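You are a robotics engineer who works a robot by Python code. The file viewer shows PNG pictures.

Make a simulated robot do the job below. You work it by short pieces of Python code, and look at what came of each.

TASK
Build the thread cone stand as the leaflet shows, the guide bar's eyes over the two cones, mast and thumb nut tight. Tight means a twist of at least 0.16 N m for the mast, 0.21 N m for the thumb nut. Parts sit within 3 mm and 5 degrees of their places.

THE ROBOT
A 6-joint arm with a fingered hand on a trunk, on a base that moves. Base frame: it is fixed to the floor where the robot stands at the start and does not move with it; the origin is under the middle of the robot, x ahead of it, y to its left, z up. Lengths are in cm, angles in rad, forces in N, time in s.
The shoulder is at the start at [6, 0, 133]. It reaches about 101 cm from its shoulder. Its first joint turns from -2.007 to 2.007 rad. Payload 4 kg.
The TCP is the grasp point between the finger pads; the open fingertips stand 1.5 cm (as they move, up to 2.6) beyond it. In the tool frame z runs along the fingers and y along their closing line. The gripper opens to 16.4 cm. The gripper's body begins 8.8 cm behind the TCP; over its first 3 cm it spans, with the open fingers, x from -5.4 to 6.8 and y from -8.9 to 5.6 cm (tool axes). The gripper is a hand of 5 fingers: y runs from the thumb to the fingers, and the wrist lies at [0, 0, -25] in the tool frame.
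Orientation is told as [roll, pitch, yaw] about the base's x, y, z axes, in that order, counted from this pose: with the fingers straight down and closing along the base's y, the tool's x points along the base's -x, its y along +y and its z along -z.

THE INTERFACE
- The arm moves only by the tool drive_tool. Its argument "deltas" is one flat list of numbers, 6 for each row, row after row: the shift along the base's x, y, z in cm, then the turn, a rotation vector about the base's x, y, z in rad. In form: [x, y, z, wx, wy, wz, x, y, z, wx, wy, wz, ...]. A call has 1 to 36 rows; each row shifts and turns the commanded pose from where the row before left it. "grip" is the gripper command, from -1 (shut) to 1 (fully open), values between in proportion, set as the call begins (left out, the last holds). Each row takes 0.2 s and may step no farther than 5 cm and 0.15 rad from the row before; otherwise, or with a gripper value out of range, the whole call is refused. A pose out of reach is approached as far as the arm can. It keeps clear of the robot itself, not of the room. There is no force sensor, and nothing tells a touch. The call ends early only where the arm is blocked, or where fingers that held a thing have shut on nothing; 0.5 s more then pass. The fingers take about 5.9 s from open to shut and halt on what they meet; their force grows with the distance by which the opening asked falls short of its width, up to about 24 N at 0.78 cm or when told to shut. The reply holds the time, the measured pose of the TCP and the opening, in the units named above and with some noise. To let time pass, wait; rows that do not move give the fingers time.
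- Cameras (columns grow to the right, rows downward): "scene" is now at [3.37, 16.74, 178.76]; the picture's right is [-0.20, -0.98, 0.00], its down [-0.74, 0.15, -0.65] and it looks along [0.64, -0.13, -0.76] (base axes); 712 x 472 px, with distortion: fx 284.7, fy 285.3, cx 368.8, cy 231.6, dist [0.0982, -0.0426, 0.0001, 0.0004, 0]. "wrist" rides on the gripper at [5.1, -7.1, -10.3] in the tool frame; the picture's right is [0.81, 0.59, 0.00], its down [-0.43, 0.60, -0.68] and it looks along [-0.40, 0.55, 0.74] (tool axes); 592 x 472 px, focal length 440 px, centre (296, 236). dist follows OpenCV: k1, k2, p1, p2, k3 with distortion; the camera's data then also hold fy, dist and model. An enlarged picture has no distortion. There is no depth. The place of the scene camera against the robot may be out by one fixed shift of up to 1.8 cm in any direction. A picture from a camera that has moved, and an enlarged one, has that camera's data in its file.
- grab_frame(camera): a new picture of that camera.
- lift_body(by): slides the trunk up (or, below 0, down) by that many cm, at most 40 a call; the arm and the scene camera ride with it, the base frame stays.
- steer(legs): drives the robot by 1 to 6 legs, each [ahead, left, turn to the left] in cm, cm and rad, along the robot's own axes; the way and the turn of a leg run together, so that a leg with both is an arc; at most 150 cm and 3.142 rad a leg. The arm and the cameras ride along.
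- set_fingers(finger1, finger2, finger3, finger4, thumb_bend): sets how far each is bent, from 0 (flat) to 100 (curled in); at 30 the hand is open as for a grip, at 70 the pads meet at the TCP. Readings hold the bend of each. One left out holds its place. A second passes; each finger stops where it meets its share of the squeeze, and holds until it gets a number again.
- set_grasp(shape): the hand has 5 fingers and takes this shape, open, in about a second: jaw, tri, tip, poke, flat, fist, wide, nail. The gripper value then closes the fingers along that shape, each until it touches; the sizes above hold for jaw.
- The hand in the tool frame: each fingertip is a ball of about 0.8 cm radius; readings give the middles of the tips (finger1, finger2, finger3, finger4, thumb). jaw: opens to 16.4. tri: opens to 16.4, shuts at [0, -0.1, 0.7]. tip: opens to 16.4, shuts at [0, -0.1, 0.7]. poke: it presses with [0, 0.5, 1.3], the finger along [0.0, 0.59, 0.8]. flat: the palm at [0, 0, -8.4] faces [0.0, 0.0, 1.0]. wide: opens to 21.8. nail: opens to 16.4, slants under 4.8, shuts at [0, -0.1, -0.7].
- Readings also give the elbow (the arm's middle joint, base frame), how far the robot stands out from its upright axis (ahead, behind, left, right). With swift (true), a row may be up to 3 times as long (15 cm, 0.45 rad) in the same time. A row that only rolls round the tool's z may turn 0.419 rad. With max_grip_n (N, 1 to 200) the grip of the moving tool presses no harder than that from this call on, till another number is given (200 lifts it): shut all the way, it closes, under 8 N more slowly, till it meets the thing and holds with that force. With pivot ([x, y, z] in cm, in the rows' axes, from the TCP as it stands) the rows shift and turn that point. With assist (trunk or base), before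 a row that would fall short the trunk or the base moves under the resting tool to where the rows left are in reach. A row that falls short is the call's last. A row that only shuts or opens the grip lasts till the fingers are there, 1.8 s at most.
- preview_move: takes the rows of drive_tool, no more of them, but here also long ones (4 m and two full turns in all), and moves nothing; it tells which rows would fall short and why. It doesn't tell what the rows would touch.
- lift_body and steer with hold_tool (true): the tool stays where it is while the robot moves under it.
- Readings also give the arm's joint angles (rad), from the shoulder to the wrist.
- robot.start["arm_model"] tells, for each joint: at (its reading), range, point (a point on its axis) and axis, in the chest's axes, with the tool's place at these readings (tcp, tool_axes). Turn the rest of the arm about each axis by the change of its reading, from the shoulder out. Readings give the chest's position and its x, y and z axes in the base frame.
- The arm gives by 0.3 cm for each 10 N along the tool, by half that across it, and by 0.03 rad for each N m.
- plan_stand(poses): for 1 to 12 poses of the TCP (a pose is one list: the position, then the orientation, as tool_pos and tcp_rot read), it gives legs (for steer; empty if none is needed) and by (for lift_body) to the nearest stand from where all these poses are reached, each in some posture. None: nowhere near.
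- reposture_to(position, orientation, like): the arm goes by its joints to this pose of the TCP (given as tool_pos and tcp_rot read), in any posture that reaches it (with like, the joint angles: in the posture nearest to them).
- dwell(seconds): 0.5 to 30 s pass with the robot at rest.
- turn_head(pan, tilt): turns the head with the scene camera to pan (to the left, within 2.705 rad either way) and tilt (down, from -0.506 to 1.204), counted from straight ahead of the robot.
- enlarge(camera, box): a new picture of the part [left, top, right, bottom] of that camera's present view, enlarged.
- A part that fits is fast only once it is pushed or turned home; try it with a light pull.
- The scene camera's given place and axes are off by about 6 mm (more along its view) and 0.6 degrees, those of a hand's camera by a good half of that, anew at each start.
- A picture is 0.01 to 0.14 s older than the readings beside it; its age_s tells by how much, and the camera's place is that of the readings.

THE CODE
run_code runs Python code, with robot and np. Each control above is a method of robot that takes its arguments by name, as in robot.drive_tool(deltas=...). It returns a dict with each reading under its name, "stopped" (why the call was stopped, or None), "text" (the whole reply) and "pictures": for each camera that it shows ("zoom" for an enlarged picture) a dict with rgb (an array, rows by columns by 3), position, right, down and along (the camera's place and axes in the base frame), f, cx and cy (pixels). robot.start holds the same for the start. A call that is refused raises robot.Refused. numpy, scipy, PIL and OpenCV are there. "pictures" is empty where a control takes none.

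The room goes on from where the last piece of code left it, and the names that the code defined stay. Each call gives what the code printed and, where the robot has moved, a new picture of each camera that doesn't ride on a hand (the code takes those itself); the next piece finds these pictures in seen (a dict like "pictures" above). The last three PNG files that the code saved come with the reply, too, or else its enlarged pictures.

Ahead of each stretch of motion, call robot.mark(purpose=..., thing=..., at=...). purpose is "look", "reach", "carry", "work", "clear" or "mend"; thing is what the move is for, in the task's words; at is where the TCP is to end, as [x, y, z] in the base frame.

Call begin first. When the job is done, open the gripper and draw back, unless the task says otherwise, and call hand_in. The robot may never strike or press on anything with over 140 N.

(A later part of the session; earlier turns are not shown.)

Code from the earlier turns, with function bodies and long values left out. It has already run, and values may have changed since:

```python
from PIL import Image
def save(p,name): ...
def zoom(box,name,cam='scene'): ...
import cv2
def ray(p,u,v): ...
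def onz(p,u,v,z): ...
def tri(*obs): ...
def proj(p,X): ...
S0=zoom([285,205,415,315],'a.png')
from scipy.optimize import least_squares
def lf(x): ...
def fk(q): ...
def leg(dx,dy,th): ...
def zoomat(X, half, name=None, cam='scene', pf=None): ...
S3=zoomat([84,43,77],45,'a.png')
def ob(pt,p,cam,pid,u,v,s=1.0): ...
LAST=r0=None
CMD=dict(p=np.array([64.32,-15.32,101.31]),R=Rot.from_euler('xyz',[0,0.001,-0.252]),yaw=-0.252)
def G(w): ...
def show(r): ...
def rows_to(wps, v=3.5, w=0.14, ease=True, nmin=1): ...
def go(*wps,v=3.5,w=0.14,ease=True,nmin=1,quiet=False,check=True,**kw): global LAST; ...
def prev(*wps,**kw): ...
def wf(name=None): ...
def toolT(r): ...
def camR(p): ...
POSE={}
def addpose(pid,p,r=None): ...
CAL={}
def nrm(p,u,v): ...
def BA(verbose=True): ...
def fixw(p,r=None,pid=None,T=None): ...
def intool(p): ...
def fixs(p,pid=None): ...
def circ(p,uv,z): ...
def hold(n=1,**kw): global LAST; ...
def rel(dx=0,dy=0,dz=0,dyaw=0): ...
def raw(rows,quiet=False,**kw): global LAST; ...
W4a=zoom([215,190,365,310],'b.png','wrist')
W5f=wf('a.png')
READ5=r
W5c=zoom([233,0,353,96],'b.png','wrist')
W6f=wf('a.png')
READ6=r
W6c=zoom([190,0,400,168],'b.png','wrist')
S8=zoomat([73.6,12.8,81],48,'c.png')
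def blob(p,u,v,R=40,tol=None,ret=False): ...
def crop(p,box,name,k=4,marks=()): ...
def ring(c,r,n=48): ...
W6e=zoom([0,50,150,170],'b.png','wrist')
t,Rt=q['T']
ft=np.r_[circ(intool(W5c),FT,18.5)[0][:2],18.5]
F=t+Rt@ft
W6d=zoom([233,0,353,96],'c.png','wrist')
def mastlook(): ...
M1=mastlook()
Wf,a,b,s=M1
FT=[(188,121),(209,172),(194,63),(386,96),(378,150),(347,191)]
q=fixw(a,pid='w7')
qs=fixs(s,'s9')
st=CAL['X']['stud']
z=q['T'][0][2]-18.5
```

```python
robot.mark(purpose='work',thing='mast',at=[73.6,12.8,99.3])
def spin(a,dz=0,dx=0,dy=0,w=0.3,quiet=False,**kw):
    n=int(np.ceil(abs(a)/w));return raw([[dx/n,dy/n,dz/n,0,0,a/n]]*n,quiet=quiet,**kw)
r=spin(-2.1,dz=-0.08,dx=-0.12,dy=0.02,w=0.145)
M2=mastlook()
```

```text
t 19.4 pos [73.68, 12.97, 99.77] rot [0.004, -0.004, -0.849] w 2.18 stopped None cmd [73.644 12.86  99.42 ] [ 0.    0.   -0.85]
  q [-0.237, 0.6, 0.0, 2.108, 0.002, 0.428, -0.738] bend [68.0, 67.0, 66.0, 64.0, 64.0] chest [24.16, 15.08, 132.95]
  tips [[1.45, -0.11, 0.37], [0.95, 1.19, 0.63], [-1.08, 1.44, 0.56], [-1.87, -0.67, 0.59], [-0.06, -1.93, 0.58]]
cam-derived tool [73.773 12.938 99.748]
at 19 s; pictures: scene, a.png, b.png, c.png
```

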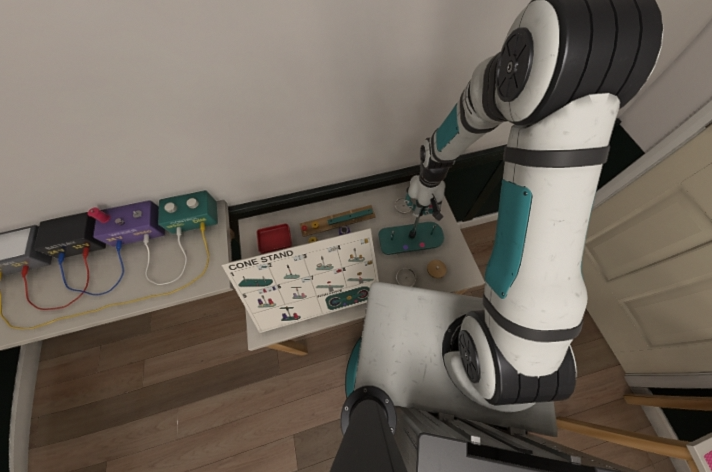

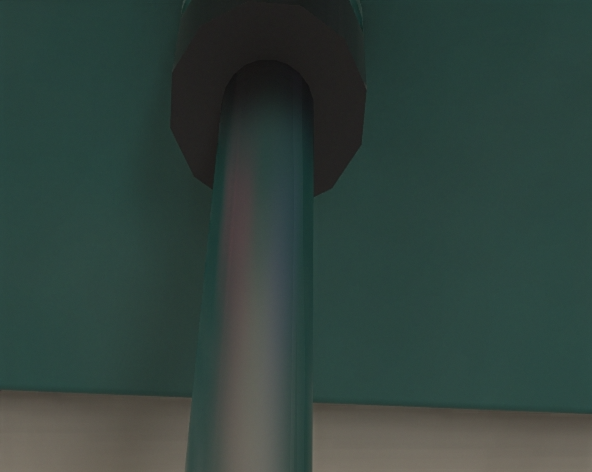

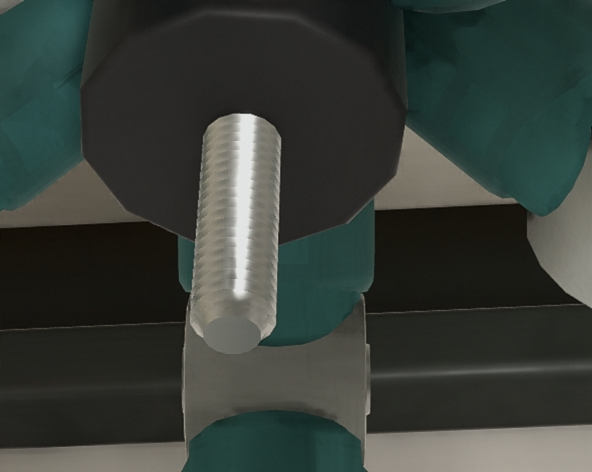

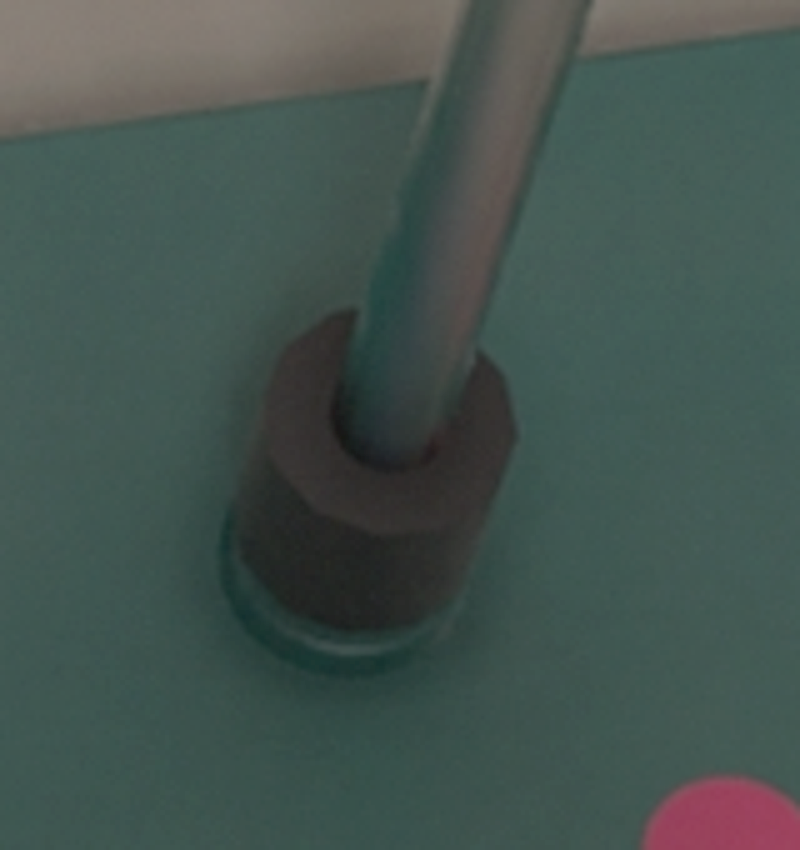

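```python
R2=LAST
r=spin(-1.83,dz=0,dx=-0.05,dy=-0.12,w=0.145)
M3=mastlook();R3=LAST
```

```text
t 22.4 pos [74.05, 12.71, 99.65] rot [0.001, 0.006, -2.678] w 2.23 stopped None cmd [73.594 12.74  99.42 ] [ 0.    0.   -2.68]
  q [-0.232, 0.6, 0.0, 2.107, 0.003, 0.426, 1.084] bend [67.0, 67.0, 66.0, 65.0, 64.0] chest [24.23, 15.1, 132.96]
  tips [[1.57, -0.33, 0.5], [0.9, 1.25, 0.65], [-1.01, 1.45, 0.69], [-1.82, -0.61, 0.57], [-0.06, -1.93, 0.58]]
cam-derived tool [74.023 12.652 99.677]
at 22 s; pictures: scene, a.png, b.png, c.png
```

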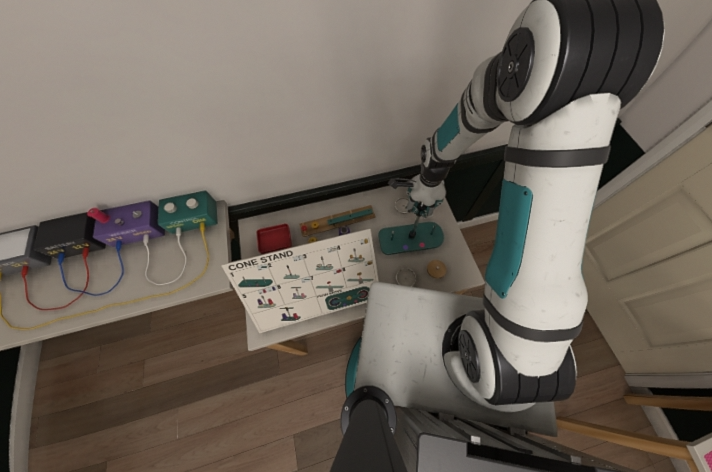

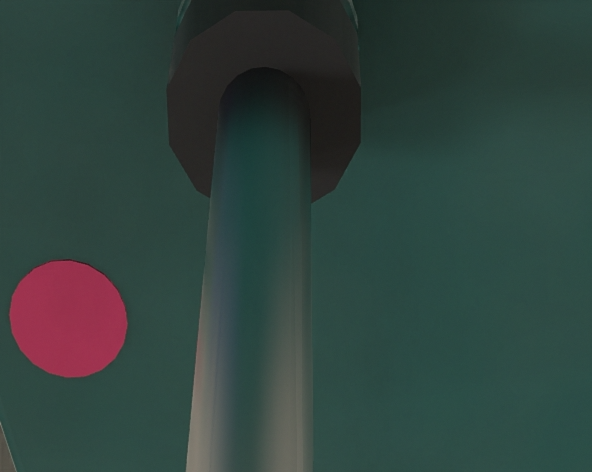

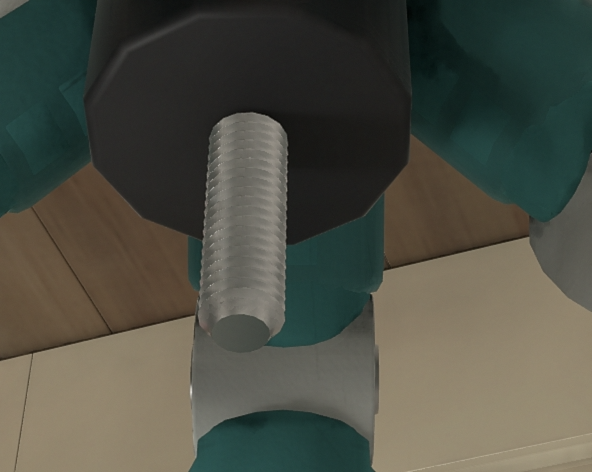

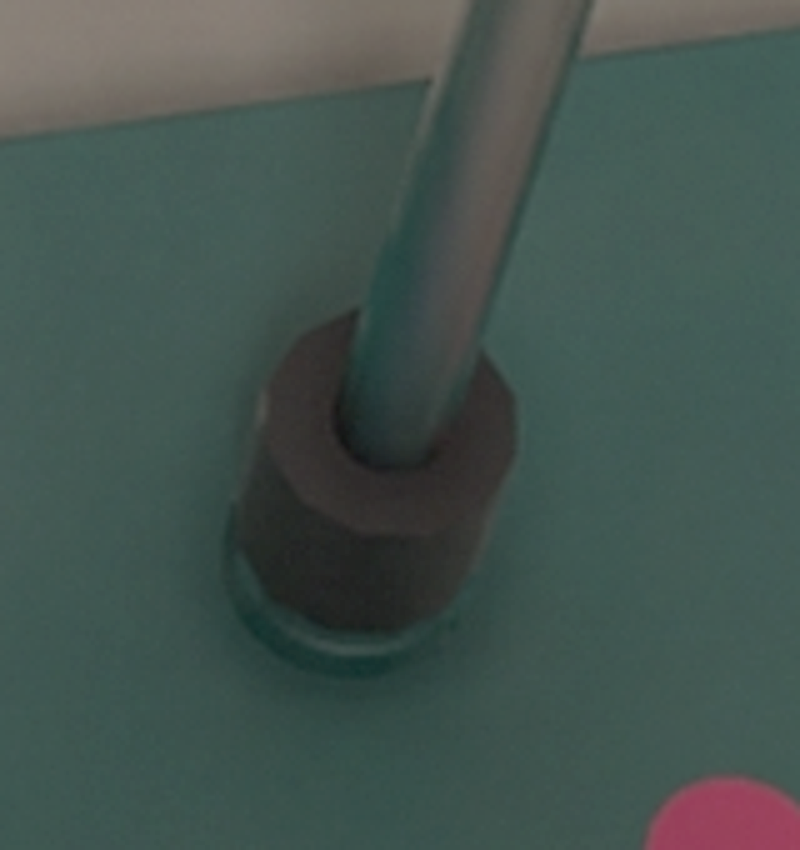

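```python
r=spin(-1.8,dz=0,dx=0.03,dy=-0.1,w=0.145)
M4=mastlook();R4=LAST
```

```text
t 25.5 pos [73.58, 12.48, 99.56] rot [-0.001, 0.008, 1.803] w 2.31 stopped None cmd [73.624 12.64  99.42 ] [0.    0.    1.803]
  q [-0.236, 0.6, 0.0, 2.114, -0.019, 0.422, 2.909] bend [65.0, 67.0, 67.0, 66.0, 64.0] chest [24.16, 15.11, 132.95]
  tips [[1.74, -0.8, 0.62], [0.63, 1.42, 0.52], [-0.85, 1.28, 0.51], [-1.69, -0.59, 0.49], [0.0, -2.02, 0.56]]
cam-derived tool [73.516 12.517 99.566]
at 25 s; pictures: scene, a.png, b.png, c.png
```

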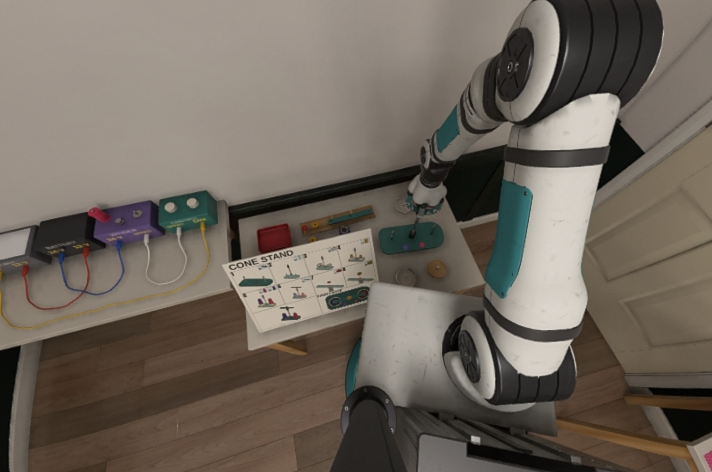

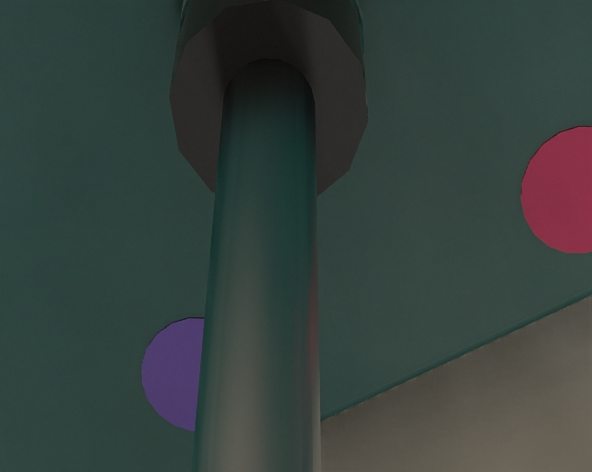

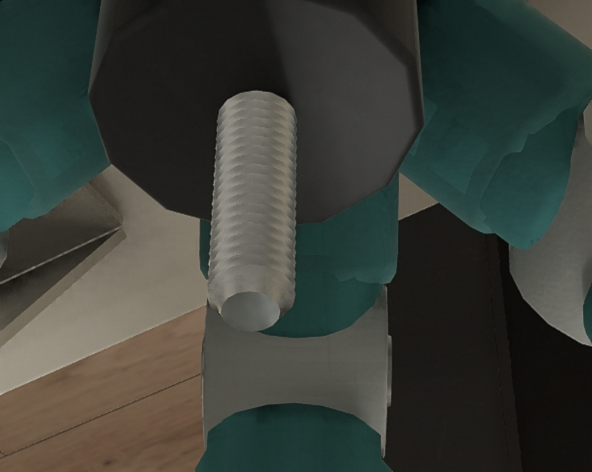

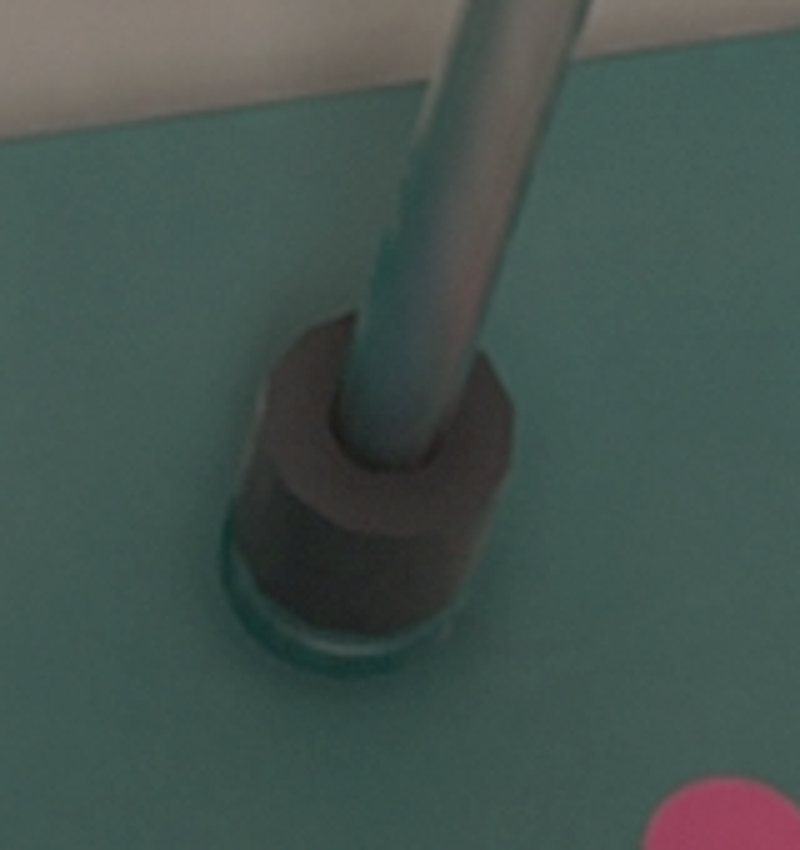

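```python
r=raw([[0,0.05,0.05,0,0,0]]+[[0]*6]*3,grip=G(4.0))
M5=mastlook();R5=LAST
```

```text
t 27.2 pos [73.5, 12.66, 99.47] rot [0.001, 0.003, 1.803] w 4.06 stopped None cmd [73.624 12.69  99.47 ] [0.    0.    1.803]
  q [-0.232, 0.604, 0.0, 2.114, -0.007, 0.421, 2.896] bend [60.0, 60.0, 60.0, 60.0, 60.0] chest [24.22, 15.15, 132.94]
  tips [[2.67, -0.91, 0.56], [1.59, 2.38, 0.73], [-1.71, 2.26, 0.64], [-2.76, -0.93, 0.63], [0.03, -2.79, 0.67]]
cam-derived tool [73.532 12.588 99.482]
at 27 s; pictures: scene, a.png, b.png, c.png
```

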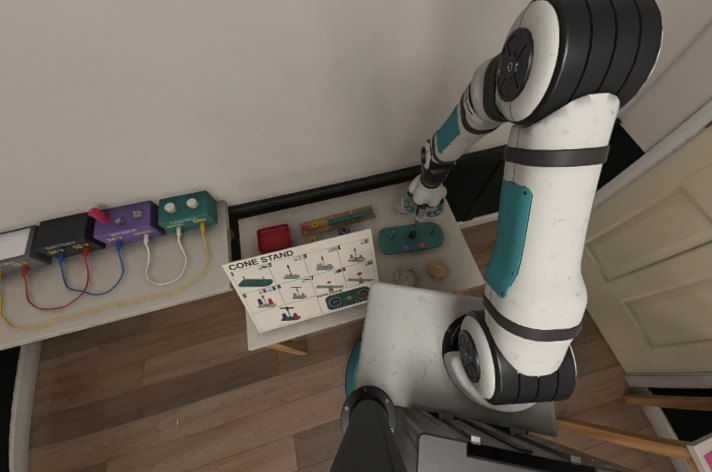

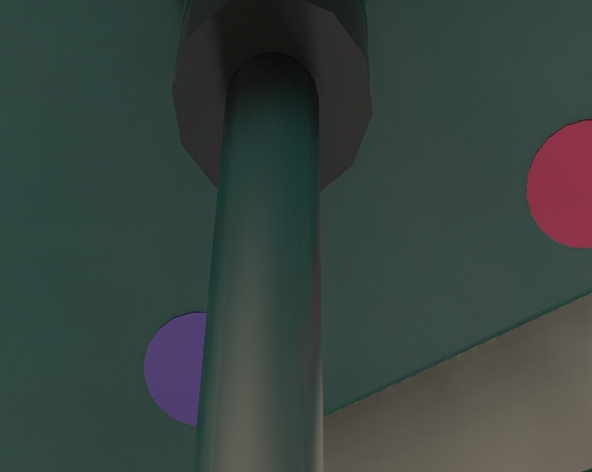

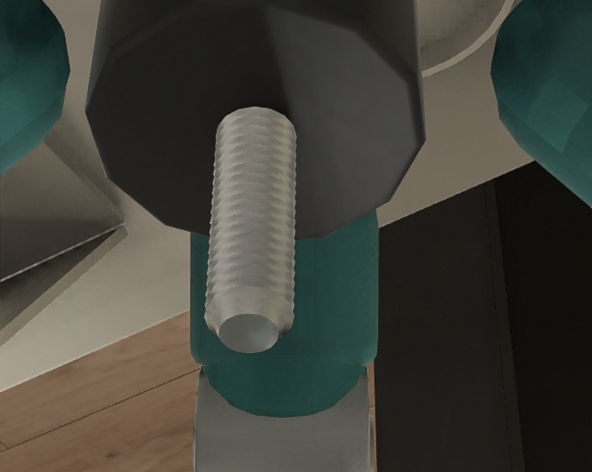

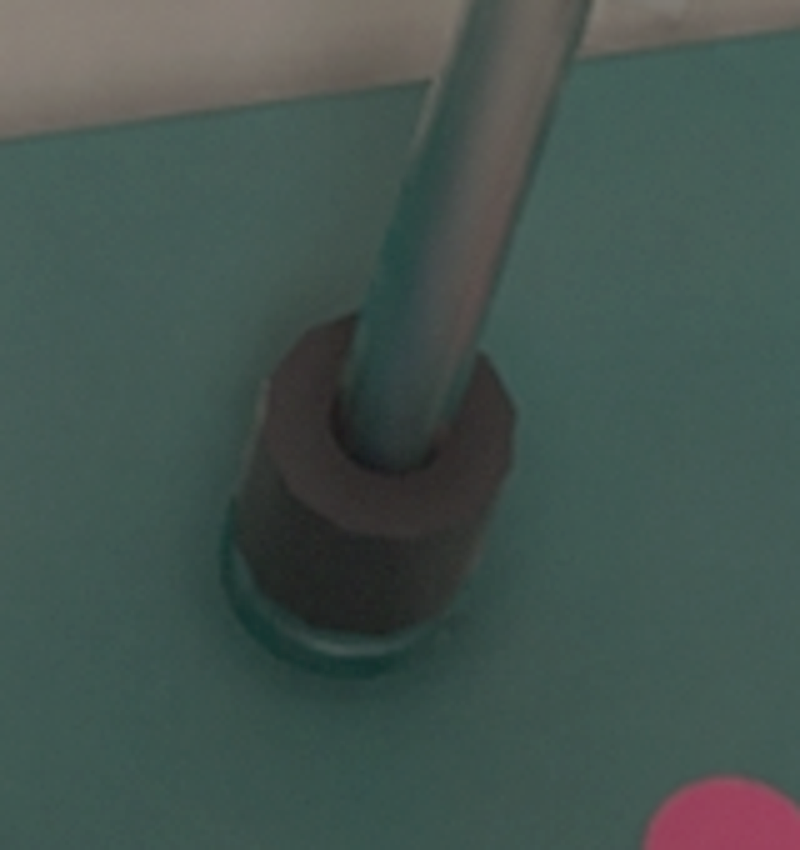

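```python
def quick():
    return wf(),robot.enlarge(camera='wrist',box=[233,0,353,96])['pictures']['zoom'],robot.enlarge(camera='wrist',box=[215,200,365,320])['pictures']['zoom'],LAST
r=spin(2.9,w=0.415);Q1=quick()
r=spin(2.9,w=0.415);Q2=quick()
def mosaic(ps,name,nc=2,g=1.0):
    ims=[np.array(p['rgb']) for p in ps]
    H=max(i.shape[0] for i in ims);W=max(i.shape[1] for i in ims);nr=(len(ims)+nc-1)//nc
    A=np.zeros((H*nr,W*nc,3),'uint8')
    for k,i in enumerate(ims): A[k//nc*H:k//nc*H+i.shape[0],k%nc*W:k%nc*W+i.shape[1]]=(255*(i/255.)**g)
    Image.fromarray(A).save(name)
mosaic([Q1[1],Q1[2]],'a.png',g=.7);mosaic([Q2[1],Q2[2]],'b.png',g=.7);mosaic([M5[0],Q1[0],Q2[0],M2[0]],'c.png')
```

```text
t 29.1 pos [73.5, 12.69, 99.45] rot [0.001, -0.002, -1.578] w 4.06 stopped None cmd [73.624 12.69  99.47 ] [ 0.    0.   -1.58]
  q [-0.232, 0.606, 0.0, 2.11, -0.003, 0.424, -0.012] bend [60.0, 60.0, 60.0, 60.0, 60.0] chest [24.22, 15.15, 132.94]
  tips [[2.67, -0.91, 0.56], [1.59, 2.38, 0.73], [-1.71, 2.26, 0.64], [-2.54, -0.86, 0.61], [0.03, -2.79, 0.67]]
t 30.9 pos [73.46, 12.69, 99.43] rot [0.004, -0.001, 1.319] w 4.06 stopped None cmd [73.624 12.69  99.47 ] [0.   0.   1.32]
  q [-0.23, 0.607, 0.0, 2.108, 0.009, 0.429, -2.922] bend [60.0, 60.0, 60.0, 60.0, 60.0] chest [24.22, 15.15, 132.94]
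  tips [[2.67, -0.91, 0.56], [1.59, 2.38, 0.73], [-1.71, 2.26, 0.64], [-2.54, -0.86, 0.61], [0.03, -2.79, 0.67]]
at 31 s; pictures: scene, a.png, b.png, c.png
```

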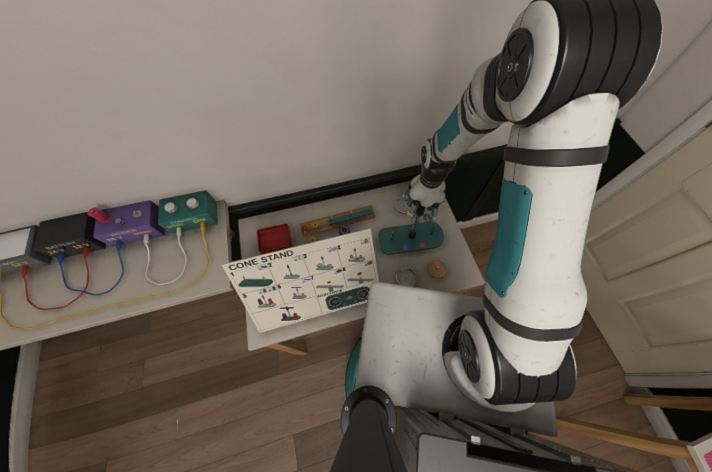

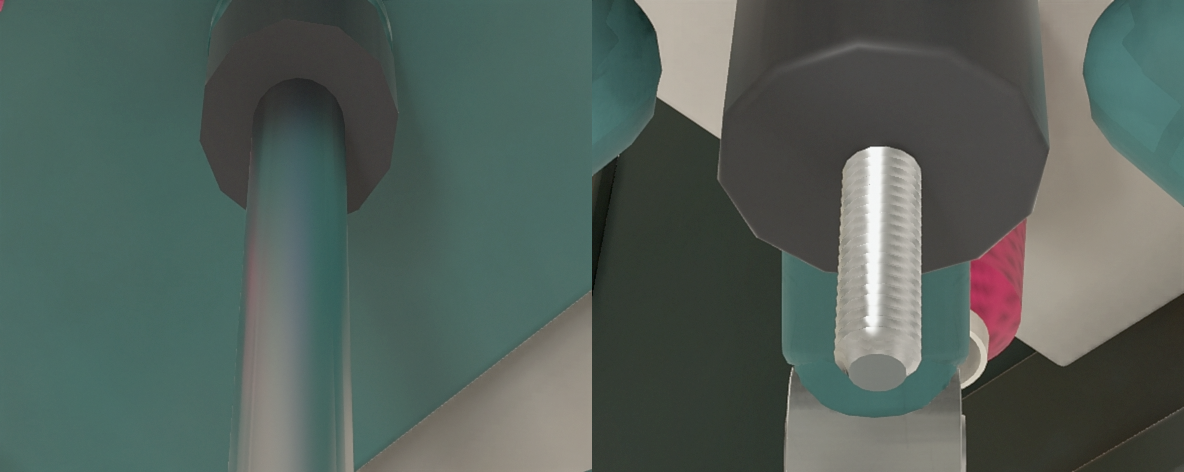

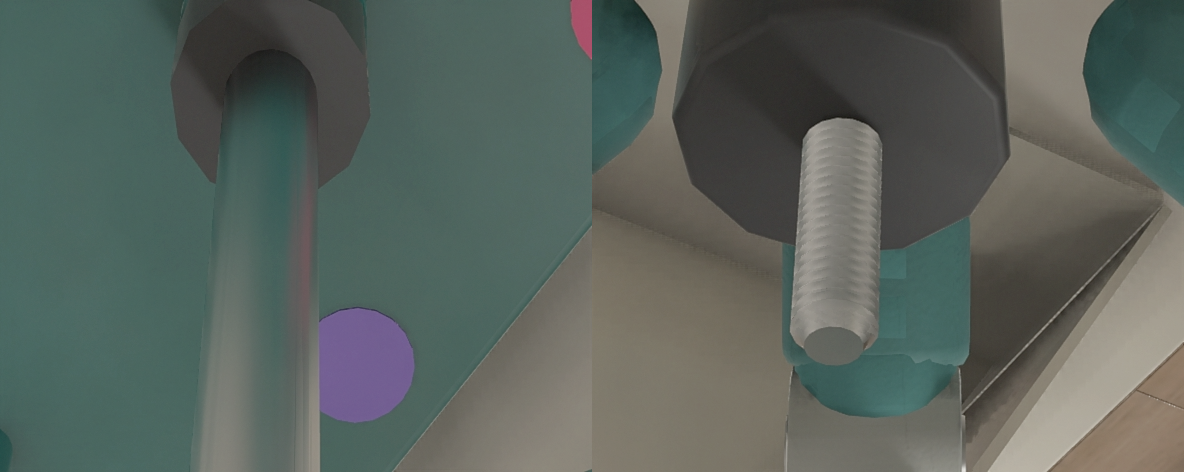

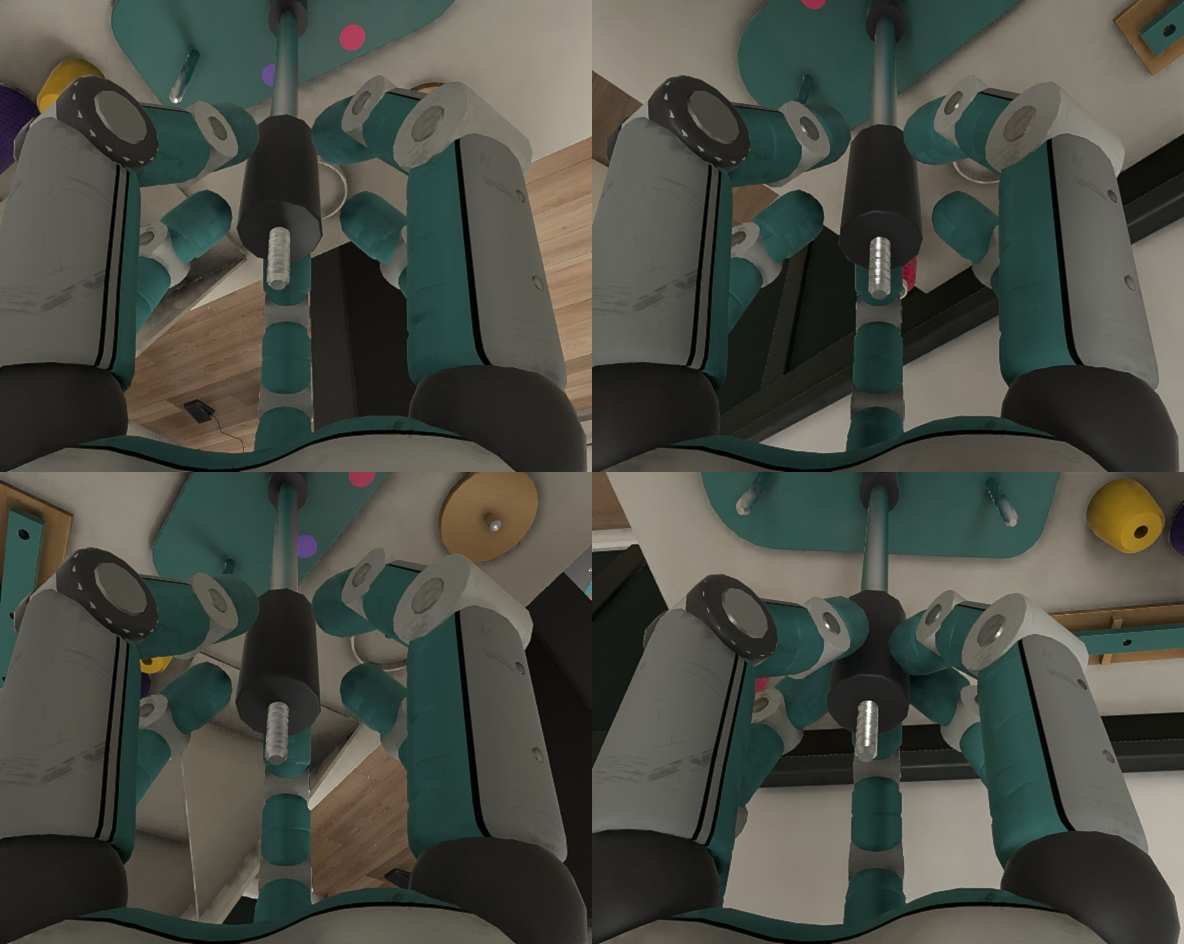

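```python
addpose('w8',M5[0],R5);addpose('w9',Q1[0],Q1[3]);addpose('w10',Q2[0],Q2[3]);addpose('w11',M2[0],R2);addpose('w12',M3[0],R3)
ob('m1',M5[2],'w','w8',248.5,333,2);ob('m1',Q1[2],'w','w9',286,372,2);ob('m1',Q2[2],'w','w10',242,346,2)
ob('f1',M5[1],'w','w8',272,97,2.5);ob('f1',Q1[1],'w','w9',299,124,2.5);ob('f1',Q2[1],'w','w10',270.5,95,2.5)
ob('pur',Q2[1],'w','w10',357.5,365,2);ob('red',M5[0],'w','w8',*blob(M5[0],352,37,22),.5);ob('red',M3[1],'w','w12',68.5,318.5,2)
ob('spL',M5[0],'w','w8',176,99,1);ob('spL',M2[0],'w','w11',421.5,50,1);ob('spR',M2[0],'w','w11',149,40,1)
ob('eyeR',Q1[0],'w','w9',578,31,1);ob('eyeR',Q2[0],'w','w10',23,63,1);ob('barC',M2[0],'w','w11',535,170.5,1)
ob('y1',M2[0],'w','w11',549,59.5,.7);ob('y1',S0,'s','s0',151,248,1.5)
BA()
for k in('w8','w9','w10'): print(fixw(Q1[0],pid=k)['T'][0])
```

```text
wrist rot [ 5.834  1.052 -3.541] [2.228 1.391 1.601] t [ 0.258  0.206 -0.606] [0.041 0.049 0.055]
scene rot [ 1.699 -2.402 -4.684] t [-0.753 -0.122  0.522] [0.303 0.394 0.325]
barC [84.738 35.543 77.95 ] [0.094 0.114 0.186]
coneR [89.101  2.139 86.841] [0.365 0.167 0.49 ]
dF [88.408 13.467 75.981] [0.098 0.073 0.176]
dN [58.096 17.225 76.099] [0.068 0.066 0.154]
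eyeR [86.262 27.93  78.016] [0.086 0.086 0.173]
f1 [73.744 12.683 80.575] [0.04  0.039 0.164]
k1 [61.595  5.996 99.167] [0.047 0.102 0.14 ]
m1 [ 73.698  12.699 102.767] [0.048 0.044 0.063]
mast [ 60.453   5.458 101.201] [0.049 0.073 0.098]
pur [69.689 15.63  77.264] [0.038 0.038 0.128]
red [70.057  9.277 77.243] [0.036 0.034 0.12 ]
spL [73.305 20.424 84.678] [0.054 0.054 0.125]
spR [74.196  4.917 84.671] [0.048 0.043 0.108]
stud [73.752 12.695 79.159] [0.046 0.045 0.133]
y1 [74.468 30.513 80.543] [0.125 0.174 0.301]
s0 [0.249 0.393 0.518] [ 0.036  0.039 -0.018]
s1 [-0.075 -0.462 -0.289] [-0.048 -0.015  0.019]
s8 [-0.1   -0.004  0.004] [-0.004 -0.015  0.012]
s9 [-0.163  0.026 -0.052] [-0.001 -0.012 -0.003]
w0 [ 1.748 -0.995  0.094] [0.027 0.019 0.076]
w1 [ 1.079 -0.476  0.165] [-0.03   0.05   0.053]
w10 [-0.435 -0.535 -0.027] [ 0.039 -0.01  -0.017]
w11 [ 0.151  0.736 -0.381] [-0.142 -0.022 -0.037]
w12 [ 0.293  0.438 -0.118] [-0.044  0.028 -0.003]
w2 [ 1.241 -0.06   0.312] [-0.005  0.03   0.011]
w3 [-1.103  0.119 -0.665] [ 0.086 -0.045 -0.011]
w5 [-0.023  0.131  0.21 ] [-0.014  0.003  0.003]
w6 [-0.105  0.38   0.104] [-0.032 -0.004 -0.002]
w7 [-0.588 -0.968 -0.015] [ 0.096 -0.054 -0.039]
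w8 [-0.138 -0.182 -0.079] [ 0.046 -0.032 -0.002]
w9 [-0.072  0.634  0.366] [-0.034  0.036 -0.029]
big [] tips [[-0.5, 1.3], [-1.0, -0.6], [-0.2, -1.8], [1.7, 1.0], [0.9, 1.8]]
[73.561 12.592 99.474]
[73.506 12.706 99.351]
[73.501 12.644 99.37 ]
at 31 s; pictures: none, as the robot has not moved
```

```python
from scipy.ndimage import map_coordinates
def sview(X=(73.7,12.7,81),n=4,half=48):
    pf=robot.grab_frame(camera='scene')['pictures']['scene']
    ps=[zoomat(list(X),half,pf=pf) for i in range(n)];p=dict(ps[0]);p['rgb']=np.mean([np.array(q['rgb'],float) for q in ps],0);return p
def dots(s):
    q=fixs(s);out=[]
    for k in('pur','red'):
        u,v=proj(q,CAL['X'][k]);u,v=blob(s,u,v,30);u,v=blob(s,u,v,30);out.append(onz(q,u,v,CAL['X'][k][2]))
    d=out[0]-out[1];d0=CAL['X']['pur']-CAL['X']['red']
    return (out[0]+out[1]-CAL['X']['pur']-CAL['X']['red'])/2,np.degrees(np.arctan2(d[1],d[0])-np.arctan2(d0[1],d0[0]))
def prof(s,c,r,zs,sh=0,arc=.5):
    q=fixs(s);a0=np.arctan2(q['position'][1]-c[1],q['position'][0]-c[0]);A=a0+np.linspace(-arc,arc,25);im=np.array(s['rgb'],float);out=[]
    for z in zs:
        uv=proj(q,np.c_[c[0]+r*np.cos(A),c[1]+r*np.sin(A),np.full(25,z)]+sh)
        out.append([map_coordinates(im[...,k],[uv[:,1],uv[:,0]],order=1).mean() for k in range(3)])
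    return np.array(out)
def gap(s,pr=False):
    sh,ang=dots(s);zs=np.arange(77,81.3,.05);P=prof(s,CAL['X']['stud'],1.28,zs,sh)
    if pr: print([(round(z,2),int(p[0]),int(p[1])) for z,p in zip(zs[::2],P[::2])])
    g=P[:,1];m=(zs>77.6)&(zs<79);d=np.gradient(g);zb=zs[m][np.argmin(d[m])];m=zs>79.6;d2=np.gradient(P.sum(1))[m].clip(0)**3;zt=(zs[m]*d2).sum()/d2.sum()
    print('base shift',sh,'turn deg %.2f'%ang,'foot bottom %.2f top %.2f'%(zb,zt))
for M in (M1,M2,M3,M4,M5): gap(M[3])
s=sview();gap(s,True)
r=raw([[0.18,0.05,0.1,0,0,0]]+[[0]*6]*4,grip=-1,max_grip_n=14)
Q3=quick()
r=spin(-2.9,dz=-0.06,w=0.145);Q4=quick();gap(sview())
mosaic([Q3[2],Q4[2]],'a.png',g=.7)
```

```text
base shift [0.004 0.03  0.   ] turn deg -0.06 foot bottom 78.00 top 80.74
base shift [0.013 0.03  0.   ] turn deg -0.03 foot bottom 78.00 top 80.70
base shift [0.016 0.025 0.   ] turn deg -0.01 foot bottom 78.00 top 80.65
base shift [0.003 0.036 0.   ] turn deg -0.05 foot bottom 78.00 top 80.64
base shift [0.    0.034 0.   ] turn deg -0.01 foot bottom 78.00 top 80.63
[(np.float64(77.0), 16, 31), (np.float64(77.1), 15, 30), (np.float64(77.2), 11, 27), (np.float64(77.3), 8, 24), (np.float64(77.4), 7, 23), (np.float64(77.5), 7, 24), (np.float64(77.6), 8, 24), (np.float64(77.7), 12, 27), (np.float64(77.8), 19, 34), (np.float64(77.9), 22, 36), (np.float64(78.0), 18, 31), (np.float64(78.1), 14, 26), (np.float64(78.2), 12, 22), (np.float64(78.3), 10, 16), (np.float64(78.4), 10, 13), (np.float64(78.5), 11, 13), (np.float64(78.6), 11, 13), (np.float64(78.7), 11, 13), (np.float64(78.8), 11, 13), (np.float64(78.9), 12, 13), (np.float64(79.0), 12, 13), (np.float64(79.1), 12, 13), (np.float64(79.2), 12, 13), (np.float64(79.3), 12, 13), (np.float64(79.4), 12, 13), (np.float64(79.5), 12, 13), (np.float64(79.6), 12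, 13), (np.float64(79.7), 12, 13), (np.float64(79.8), 12, 14), (np.float64(79.9), 13, 14), (np.float64(80.0), 13, 14), (np.float64(80.1), 13, 14), (np.float64(80.2), 13, 14), (np.float64(80.3), 13, 14), (np.float64(80.4), 13, 14), (np.float64(80.5), 13, 14), (np.float64(80.6), 17, 16), (np.float64(80.7), 21, 20), (np.float64(80.8), 23, 21), (np.float64(80.9), 23, 21), (np.float64(81.0), 23, 21), (np.float64(81.1), 22, 20), (np.float64(81.2), 22, 20)]
base shift [0.014 0.04  0.   ] turn deg 0.01 foot bottom 78.00 top 80.63
t 32.8 pos [73.71, 12.71, 99.54] rot [0.005, -0.002, 1.315] w 2.22 stopped None cmd [73.804 12.74  99.57 ] [0.   0.   1.32]
  q [-0.232, 0.606, 0.0, 2.105, 0.007, 0.431, -2.915] bend [65.0, 65.0, 66.0, 66.0, 65.0] chest [24.35, 15.05, 132.96]
  tips [[1.83, -0.57, 0.61], [0.89, 1.53, 0.69], [-0.97, 1.37, 0.68], [-1.69, -0.47, 0.51], [0.04, -1.79, 0.64]]
t 37.2 pos [73.77, 12.64, 99.33] rot [0.001, -0.004, -1.584] w 2.23 stopped None cmd [73.804 12.74  99.51 ] [ 0.    0.   -1.58]
  q [-0.234, 0.606, 0.0, 2.108, -0.005, 0.426, 0.0] bend [65.0, 65.0, 66.0, 65.0, 64.0] chest [24.39, 15.01, 132.96]
  tips [[1.83, -0.48, 0.6], [0.89, 1.53, 0.69], [-1.03, 1.44, 0.66], [-1.69, -0.47, 0.51], [0.04, -1.79, 0.64]]
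base shift [-0.013  0.066  0.   ] turn deg -0.03 foot bottom 78.00 top 80.59
at 37 s; pictures: scene, a.png
```

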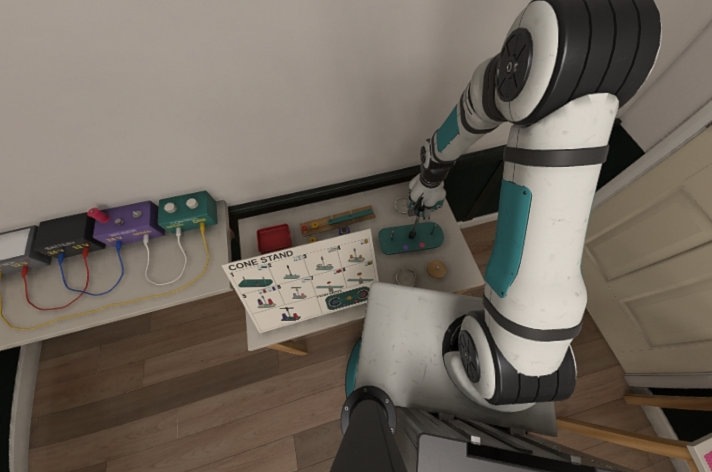

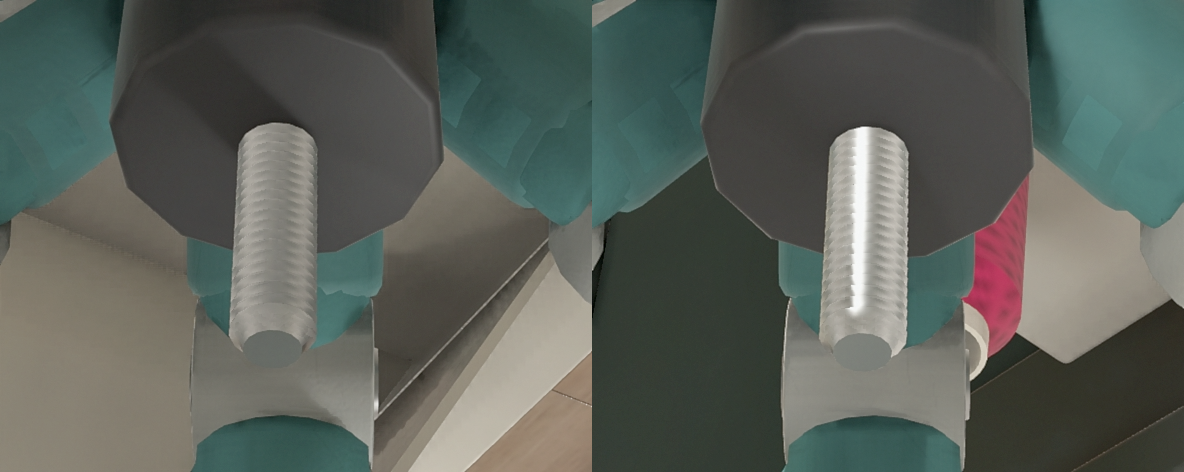

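```python
r=spin(-2.9,dz=-0.06,w=0.145,quiet=True);Q5=quick();gap(sview())
def rewind(a=5.8,wopen=3.8,n=14,dz=0):
    raw([[0]*6]*2,grip=G(wopen),quiet=True)
    spin(a,w=0.415,quiet=True)
    return raw([[0,0,dz,0,0,0]]+[[0]*6]*3,grip=-1,max_grip_n=n)
rewind();Q6=quick()
r=spin(-5.8,w=0.3);Q7=quick();gap(sview(),True)
mosaic([Q5[2],Q6[2],Q7[2],Q7[1]],'a.png',g=.7)
```

```text
base shift [-0.002  0.059  0.   ] turn deg 0.00 foot bottom 78.00 top 80.53
t 48.5 pos [73.82, 12.75, 99.57] rot [0.001, 0.005, 1.317] w 2.03 stopped None cmd [73.804 12.74  99.45 ] [0.   0.   1.32]
  q [-0.236, 0.604, 0.0, 2.105, -0.007, 0.433, -2.901] bend [65.0, 65.0, 65.0, 66.0, 65.0] chest [24.39, 14.93, 133.01]
  tips [[1.85, -0.6, 0.61], [1.11, 1.49, 0.69], [-1.01, 1.44, 0.7], [-1.69, -0.51, 0.6], [-0.05, -1.84, 0.71]]
t 52.9 pos [73.74, 12.71, 99.65] rot [0.004, 0.003, 1.798] w 2.03 stopped None cmd [73.804 12.74  99.45 ] [0.    0.    1.803]
  q [-0.234, 0.607, 0.0, 2.103, -0.003, 0.435, 2.897] bend [65.0, 65.0, 65.0, 66.0, 65.0] chest [24.41, 14.9, 133.01]
  tips [[1.81, -0.54, 0.6], [1.01, 1.45, 0.69], [-1.01, 1.44, 0.7], [-1.69, -0.51, 0.6], [-0.05, -1.84, 0.71]]
[(np.float64(77.0), 16, 31), (np.float64(77.1), 14, 30), (np.float64(77.2), 11, 26), (np.float64(77.3), 8, 23), (np.float64(77.4), 7, 23), (np.float64(77.5), 8, 23), (np.float64(77.6), 8, 24), (np.float64(77.7), 12, 26), (np.float64(77.8), 20, 32), (np.float64(77.9), 24, 34), (np.float64(78.0), 18, 24), (np.float64(78.1), 10, 15), (np.float64(78.2), 9, 12), (np.float64(78.3), 11, 13), (np.float64(78.4), 11, 13), (np.float64(78.5), 11, 13), (np.float64(78.6), 11, 13), (np.float64(78.7), 11, 13), (np.float64(78.8), 11, 13), (np.float64(78.9), 12, 13), (np.float64(79.0), 12, 14), (np.float64(79.1), 12, 14), (np.float64(79.2), 12,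 14), (np.float64(79.3), 12, 14), (np.float64(79.4), 12, 13), (np.float64(79.5), 12, 13), (np.float64(79.6), 12, 14), (np.float64(79.7), 12, 14), (np.float64(79.8), 13, 14), (np.float64(79.9), 13, 14), (np.float64(80.0), 13, 14), (np.float64(80.1), 13, 14), (np.float64(80.2), 13, 14), (np.float64(80.3), 15, 15), (np.float64(80.4), 18, 18), (np.float64(80.5), 22, 21), (np.float64(80.6), 23, 21), (np.float64(80.7), 23, 21), (np.float64(80.8), 23, 21), (np.float64(80.9), 22, 20), (np.float64(81.0), 22, 20), (np.float64(81.1), 21, 19), (np.float64(81.2), 21, 19)]
base shift [0.008 0.04  0.   ] turn deg -0.01 foot bottom 78.00 top 80.40
at 53 s; pictures: scene, a.png
```

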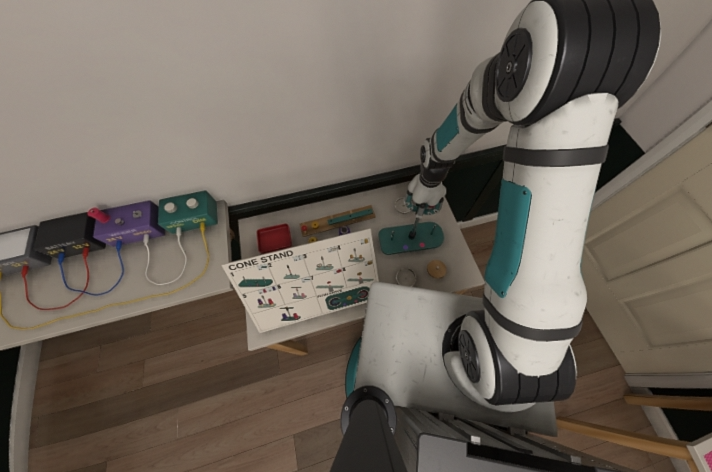

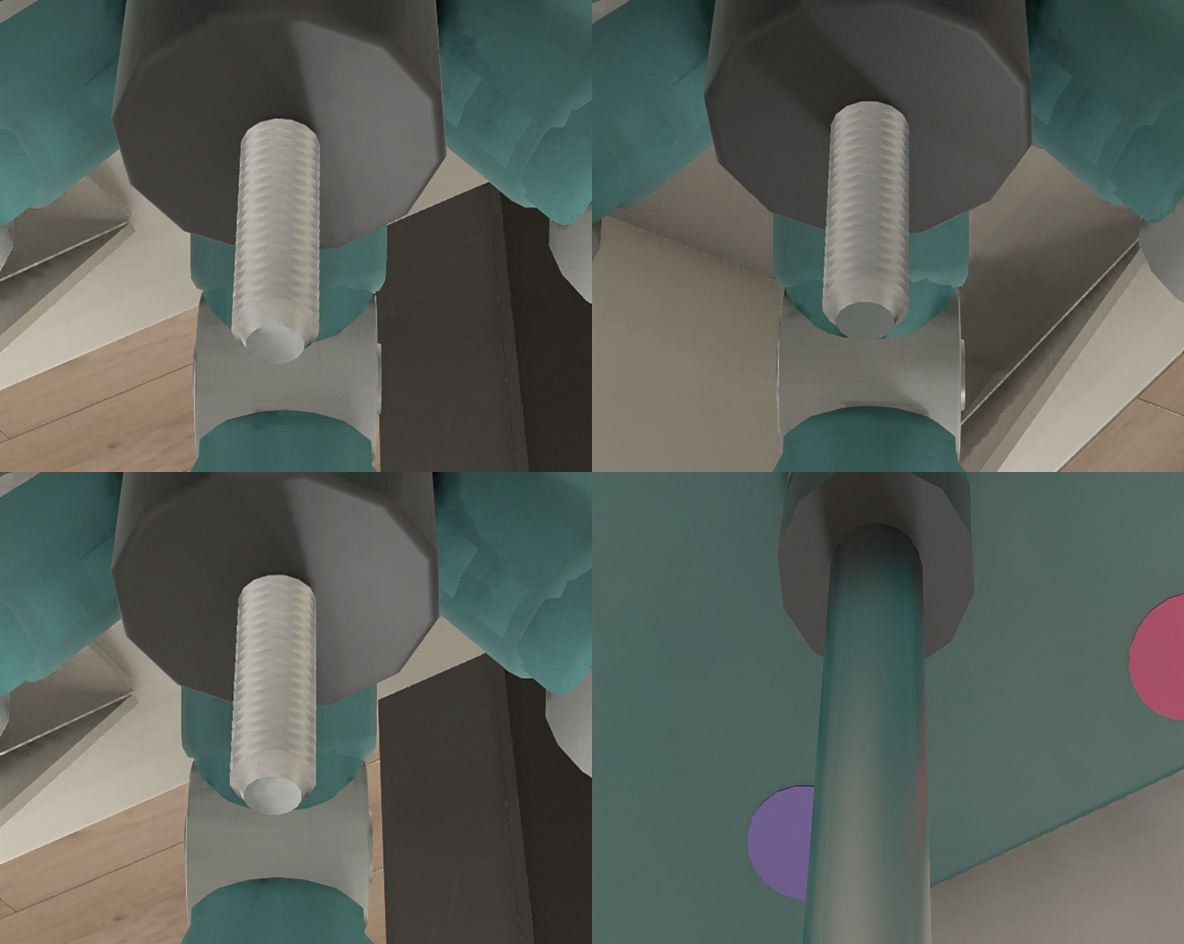

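```python
def phase(Q):
    p=intool(Q[1]);z=Q[3]['tool_pos'][2]-80.3;im=cv2.GaussianBlur(np.array(p['rgb'],float),(0,0),1.0);ch=(im[...,1]-im[...,0])/(im.sum(2)+1)
    a0=np.arctan2(.809,-.588);A=np.r_[a0+np.linspace(.65,1.65,30),a0-np.linspace(.65,1.65,30)];rr=np.linspace(.95,1.75,161);P=[]
    for a in A:
        uv=proj(p,np.c_[rr*np.cos(a),rr*np.sin(a),np.full(len(rr),z)]);g=map_coordinates(ch,[uv[:,1],uv[:,0]],order=1,mode='nearest');k=np.argmax(np.gradient(g));P.append([rr[k]*np.cos(a),rr[k]*np.sin(a)])
    P=np.array(P);best=None
    def f(x):
        D=P-x[:2];an=(np.arctan2(D[:,1],D[:,0])-x[3])%(np.pi/6)-np.pi/12
        return np.linalg.norm(D,axis=1)*np.cos(an)-x[2]
    for ph in np.linspace(0,np.pi/6,6,endpoint=False):
        s=least_squares(f,[0,0,1.25,ph],loss='soft_l1',f_scale=.01)
        if best is None or s.cost<best.cost: best=s
    return np.degrees(best.x[3])%30
def twist(r):
    T=np.array(r['fingertips'])[:,:2];T=T-T.mean(0);a0=np.radians([-18,54,126,198,270]);d=(np.arctan2(T[:,1],T[:,0])-a0+np.pi)%(2*np.pi)-np.pi
    return np.degrees(d.mean())
print([round(phase(Q),1) for Q in (Q3,Q4,Q5,Q6,Q7)],[round(twist(Q[3]),1) for Q in (Q3,Q4,Q5,Q6,Q7)])
def lag(r): return (r['tcp_rot'][2]-CMD['yaw']+np.pi)%(2*np.pi)-np.pi
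def stroke(chunks,w=0.3):
    global QL
    Q=quick();p0=phase(Q);t0=twist(LAST)
    for a in chunks:
        r=spin(-a,dz=-a*.015,w=w,quiet=True);QL=Q=quick();s=sview();dp=(phase(Q)-p0+15)%30-15;ang=dots(s)[1]
        print('q7 %.2f slip %.1f twist %.1f lag %.3f'%(r['joint angles'][6],dp,twist(r)-t0,lag(r)),r['tool_pos'],end=' ');gap(s)
        if abs(dp)>5 or abs(ang)>.6 or abs(twist(r)-t0)>5 or r['stopped']: return True
    return False
rewind(dz=-.1)
done=stroke([2.3,1.25,1.15,1.1]);mosaic([QL[1],QL[2]],'a.png',g=.7)
```

```text
[np.float64(14.7), np.float64(15.0), np.float64(14.7), np.float64(16.5), np.float64(16.3)] [np.float64(1.0), np.float64(1.5), np.float64(0.2), np.float64(-0.9), np.float64(-0.2)]
t 59.0 pos [73.73, 12.72, 99.56] rot [0.003, -0.003, 1.317] w 2.06 stopped None cmd [73.804 12.74  99.35 ] [0.   0.   1.32]
  q [-0.232, 0.606, 0.0, 2.105, 0.009, 0.433, -2.918] bend [64.0, 65.0, 66.0, 65.0, 65.0] chest [24.39, 14.95, 133.01]
  tips [[1.84, -0.61, 0.67], [1.01, 1.5, 0.59], [-1.03, 1.42, 0.65], [-1.69, -0.48, 0.66], [-0.05, -1.94, 0.65]]
q7 -0.60 slip 0.1 twist 0.1 lag 0.001 [73.85, 12.69, 99.51] base shift [0.01  0.032 0.   ] turn deg -0.01 foot bottom 78.00 top 80.36
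q7 0.64 slip 0.0 twist 0.1 lag -0.001 [73.77, 12.59, 99.41] base shift [0.    0.042 0.   ] turn deg -0.00 foot bottom 78.00 top 80.34
q7 1.80 slip -0.9 twist 0.0 lag -0.002 [73.65, 12.74, 99.52] base shift [0.003 0.05  0.   ] turn deg 0.07 foot bottom 77.95 top 80.31
q7 2.89 slip -0.8 twist 0.3 lag -0.001 [73.7, 12.79, 99.5] base shift [-0.003  0.057  0.   ] turn deg 0.08 foot bottom 77.95 top 80.29
at 65 s; pictures: scene, a.png
```

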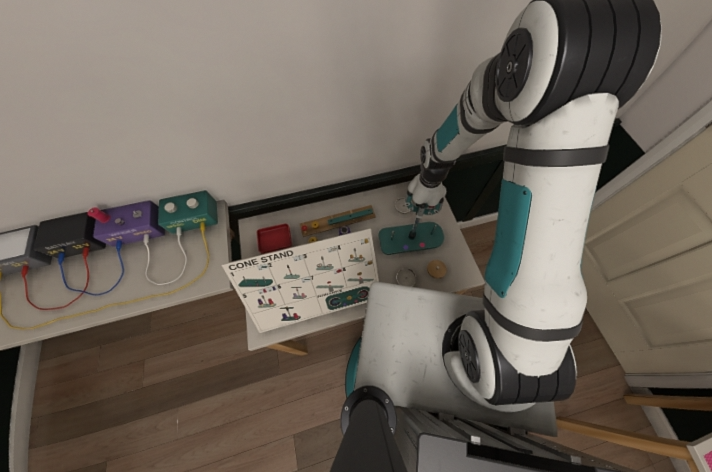

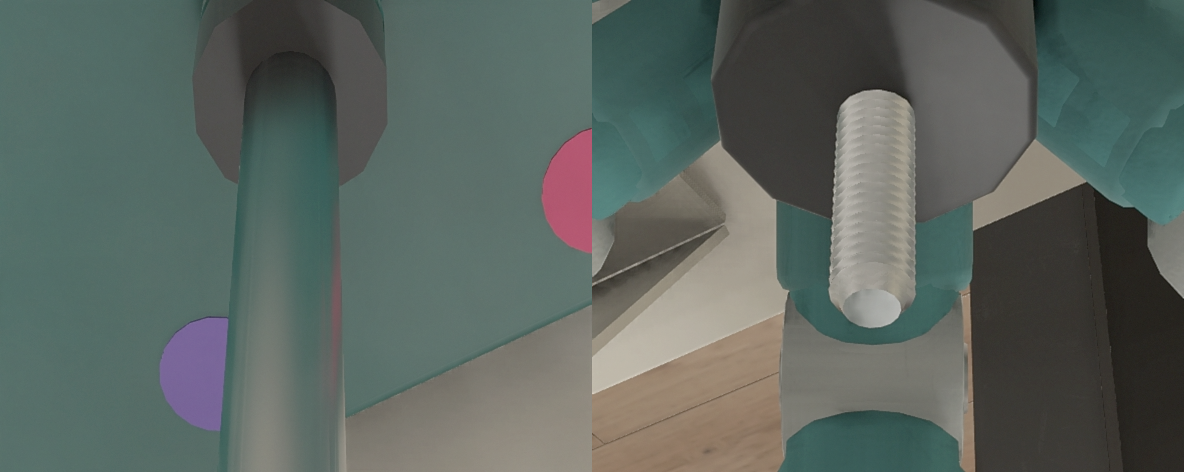

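```python
rewind(dz=-.15)
done=stroke([.75,.75,.75,.75,.7,.7,.7,.7]);mosaic([QL[1],QL[2]],'a.png',g=.7)
```

```text
t 70.9 pos [73.72, 12.76, 99.41] rot [0.003, 0.005, 1.321] w 1.97 stopped None cmd [73.804 12.74  99.113] [0.   0.   1.32]
  q [-0.236, 0.613, 0.0, 2.101, -0.007, 0.431, -2.902] bend [65.0, 65.0, 66.0, 65.0, 65.0] chest [24.32, 15.13, 132.9]
  tips [[1.81, -0.62, 0.76], [1.16, 1.49, 0.73], [-1.02, 1.43, 0.64], [-1.7, -0.53, 0.73], [0.04, -1.83, 0.7]]
q7 -2.16 slip -0.4 twist -0.2 lag -0.005 [73.76, 12.75, 99.39] base shift [-0.004  0.048  0.   ] turn deg -0.02 foot bottom 77.95 top 80.28
q7 -1.40 slip -0.2 twist -0.2 lag -0.005 [73.79, 12.65, 99.41] base shift [-0.001  0.041  0.   ] turn deg 0.02 foot bottom 77.90 top 80.27
q7 -0.67 slip -9.0 twist -4.2 lag 0.000 [73.89, 12.62, 99.27] base shift [-0.017  0.072 -0.   ] turn deg -0.01 foot bottom 77.90 top 80.26
at 74 s; pictures: scene, a.png
```

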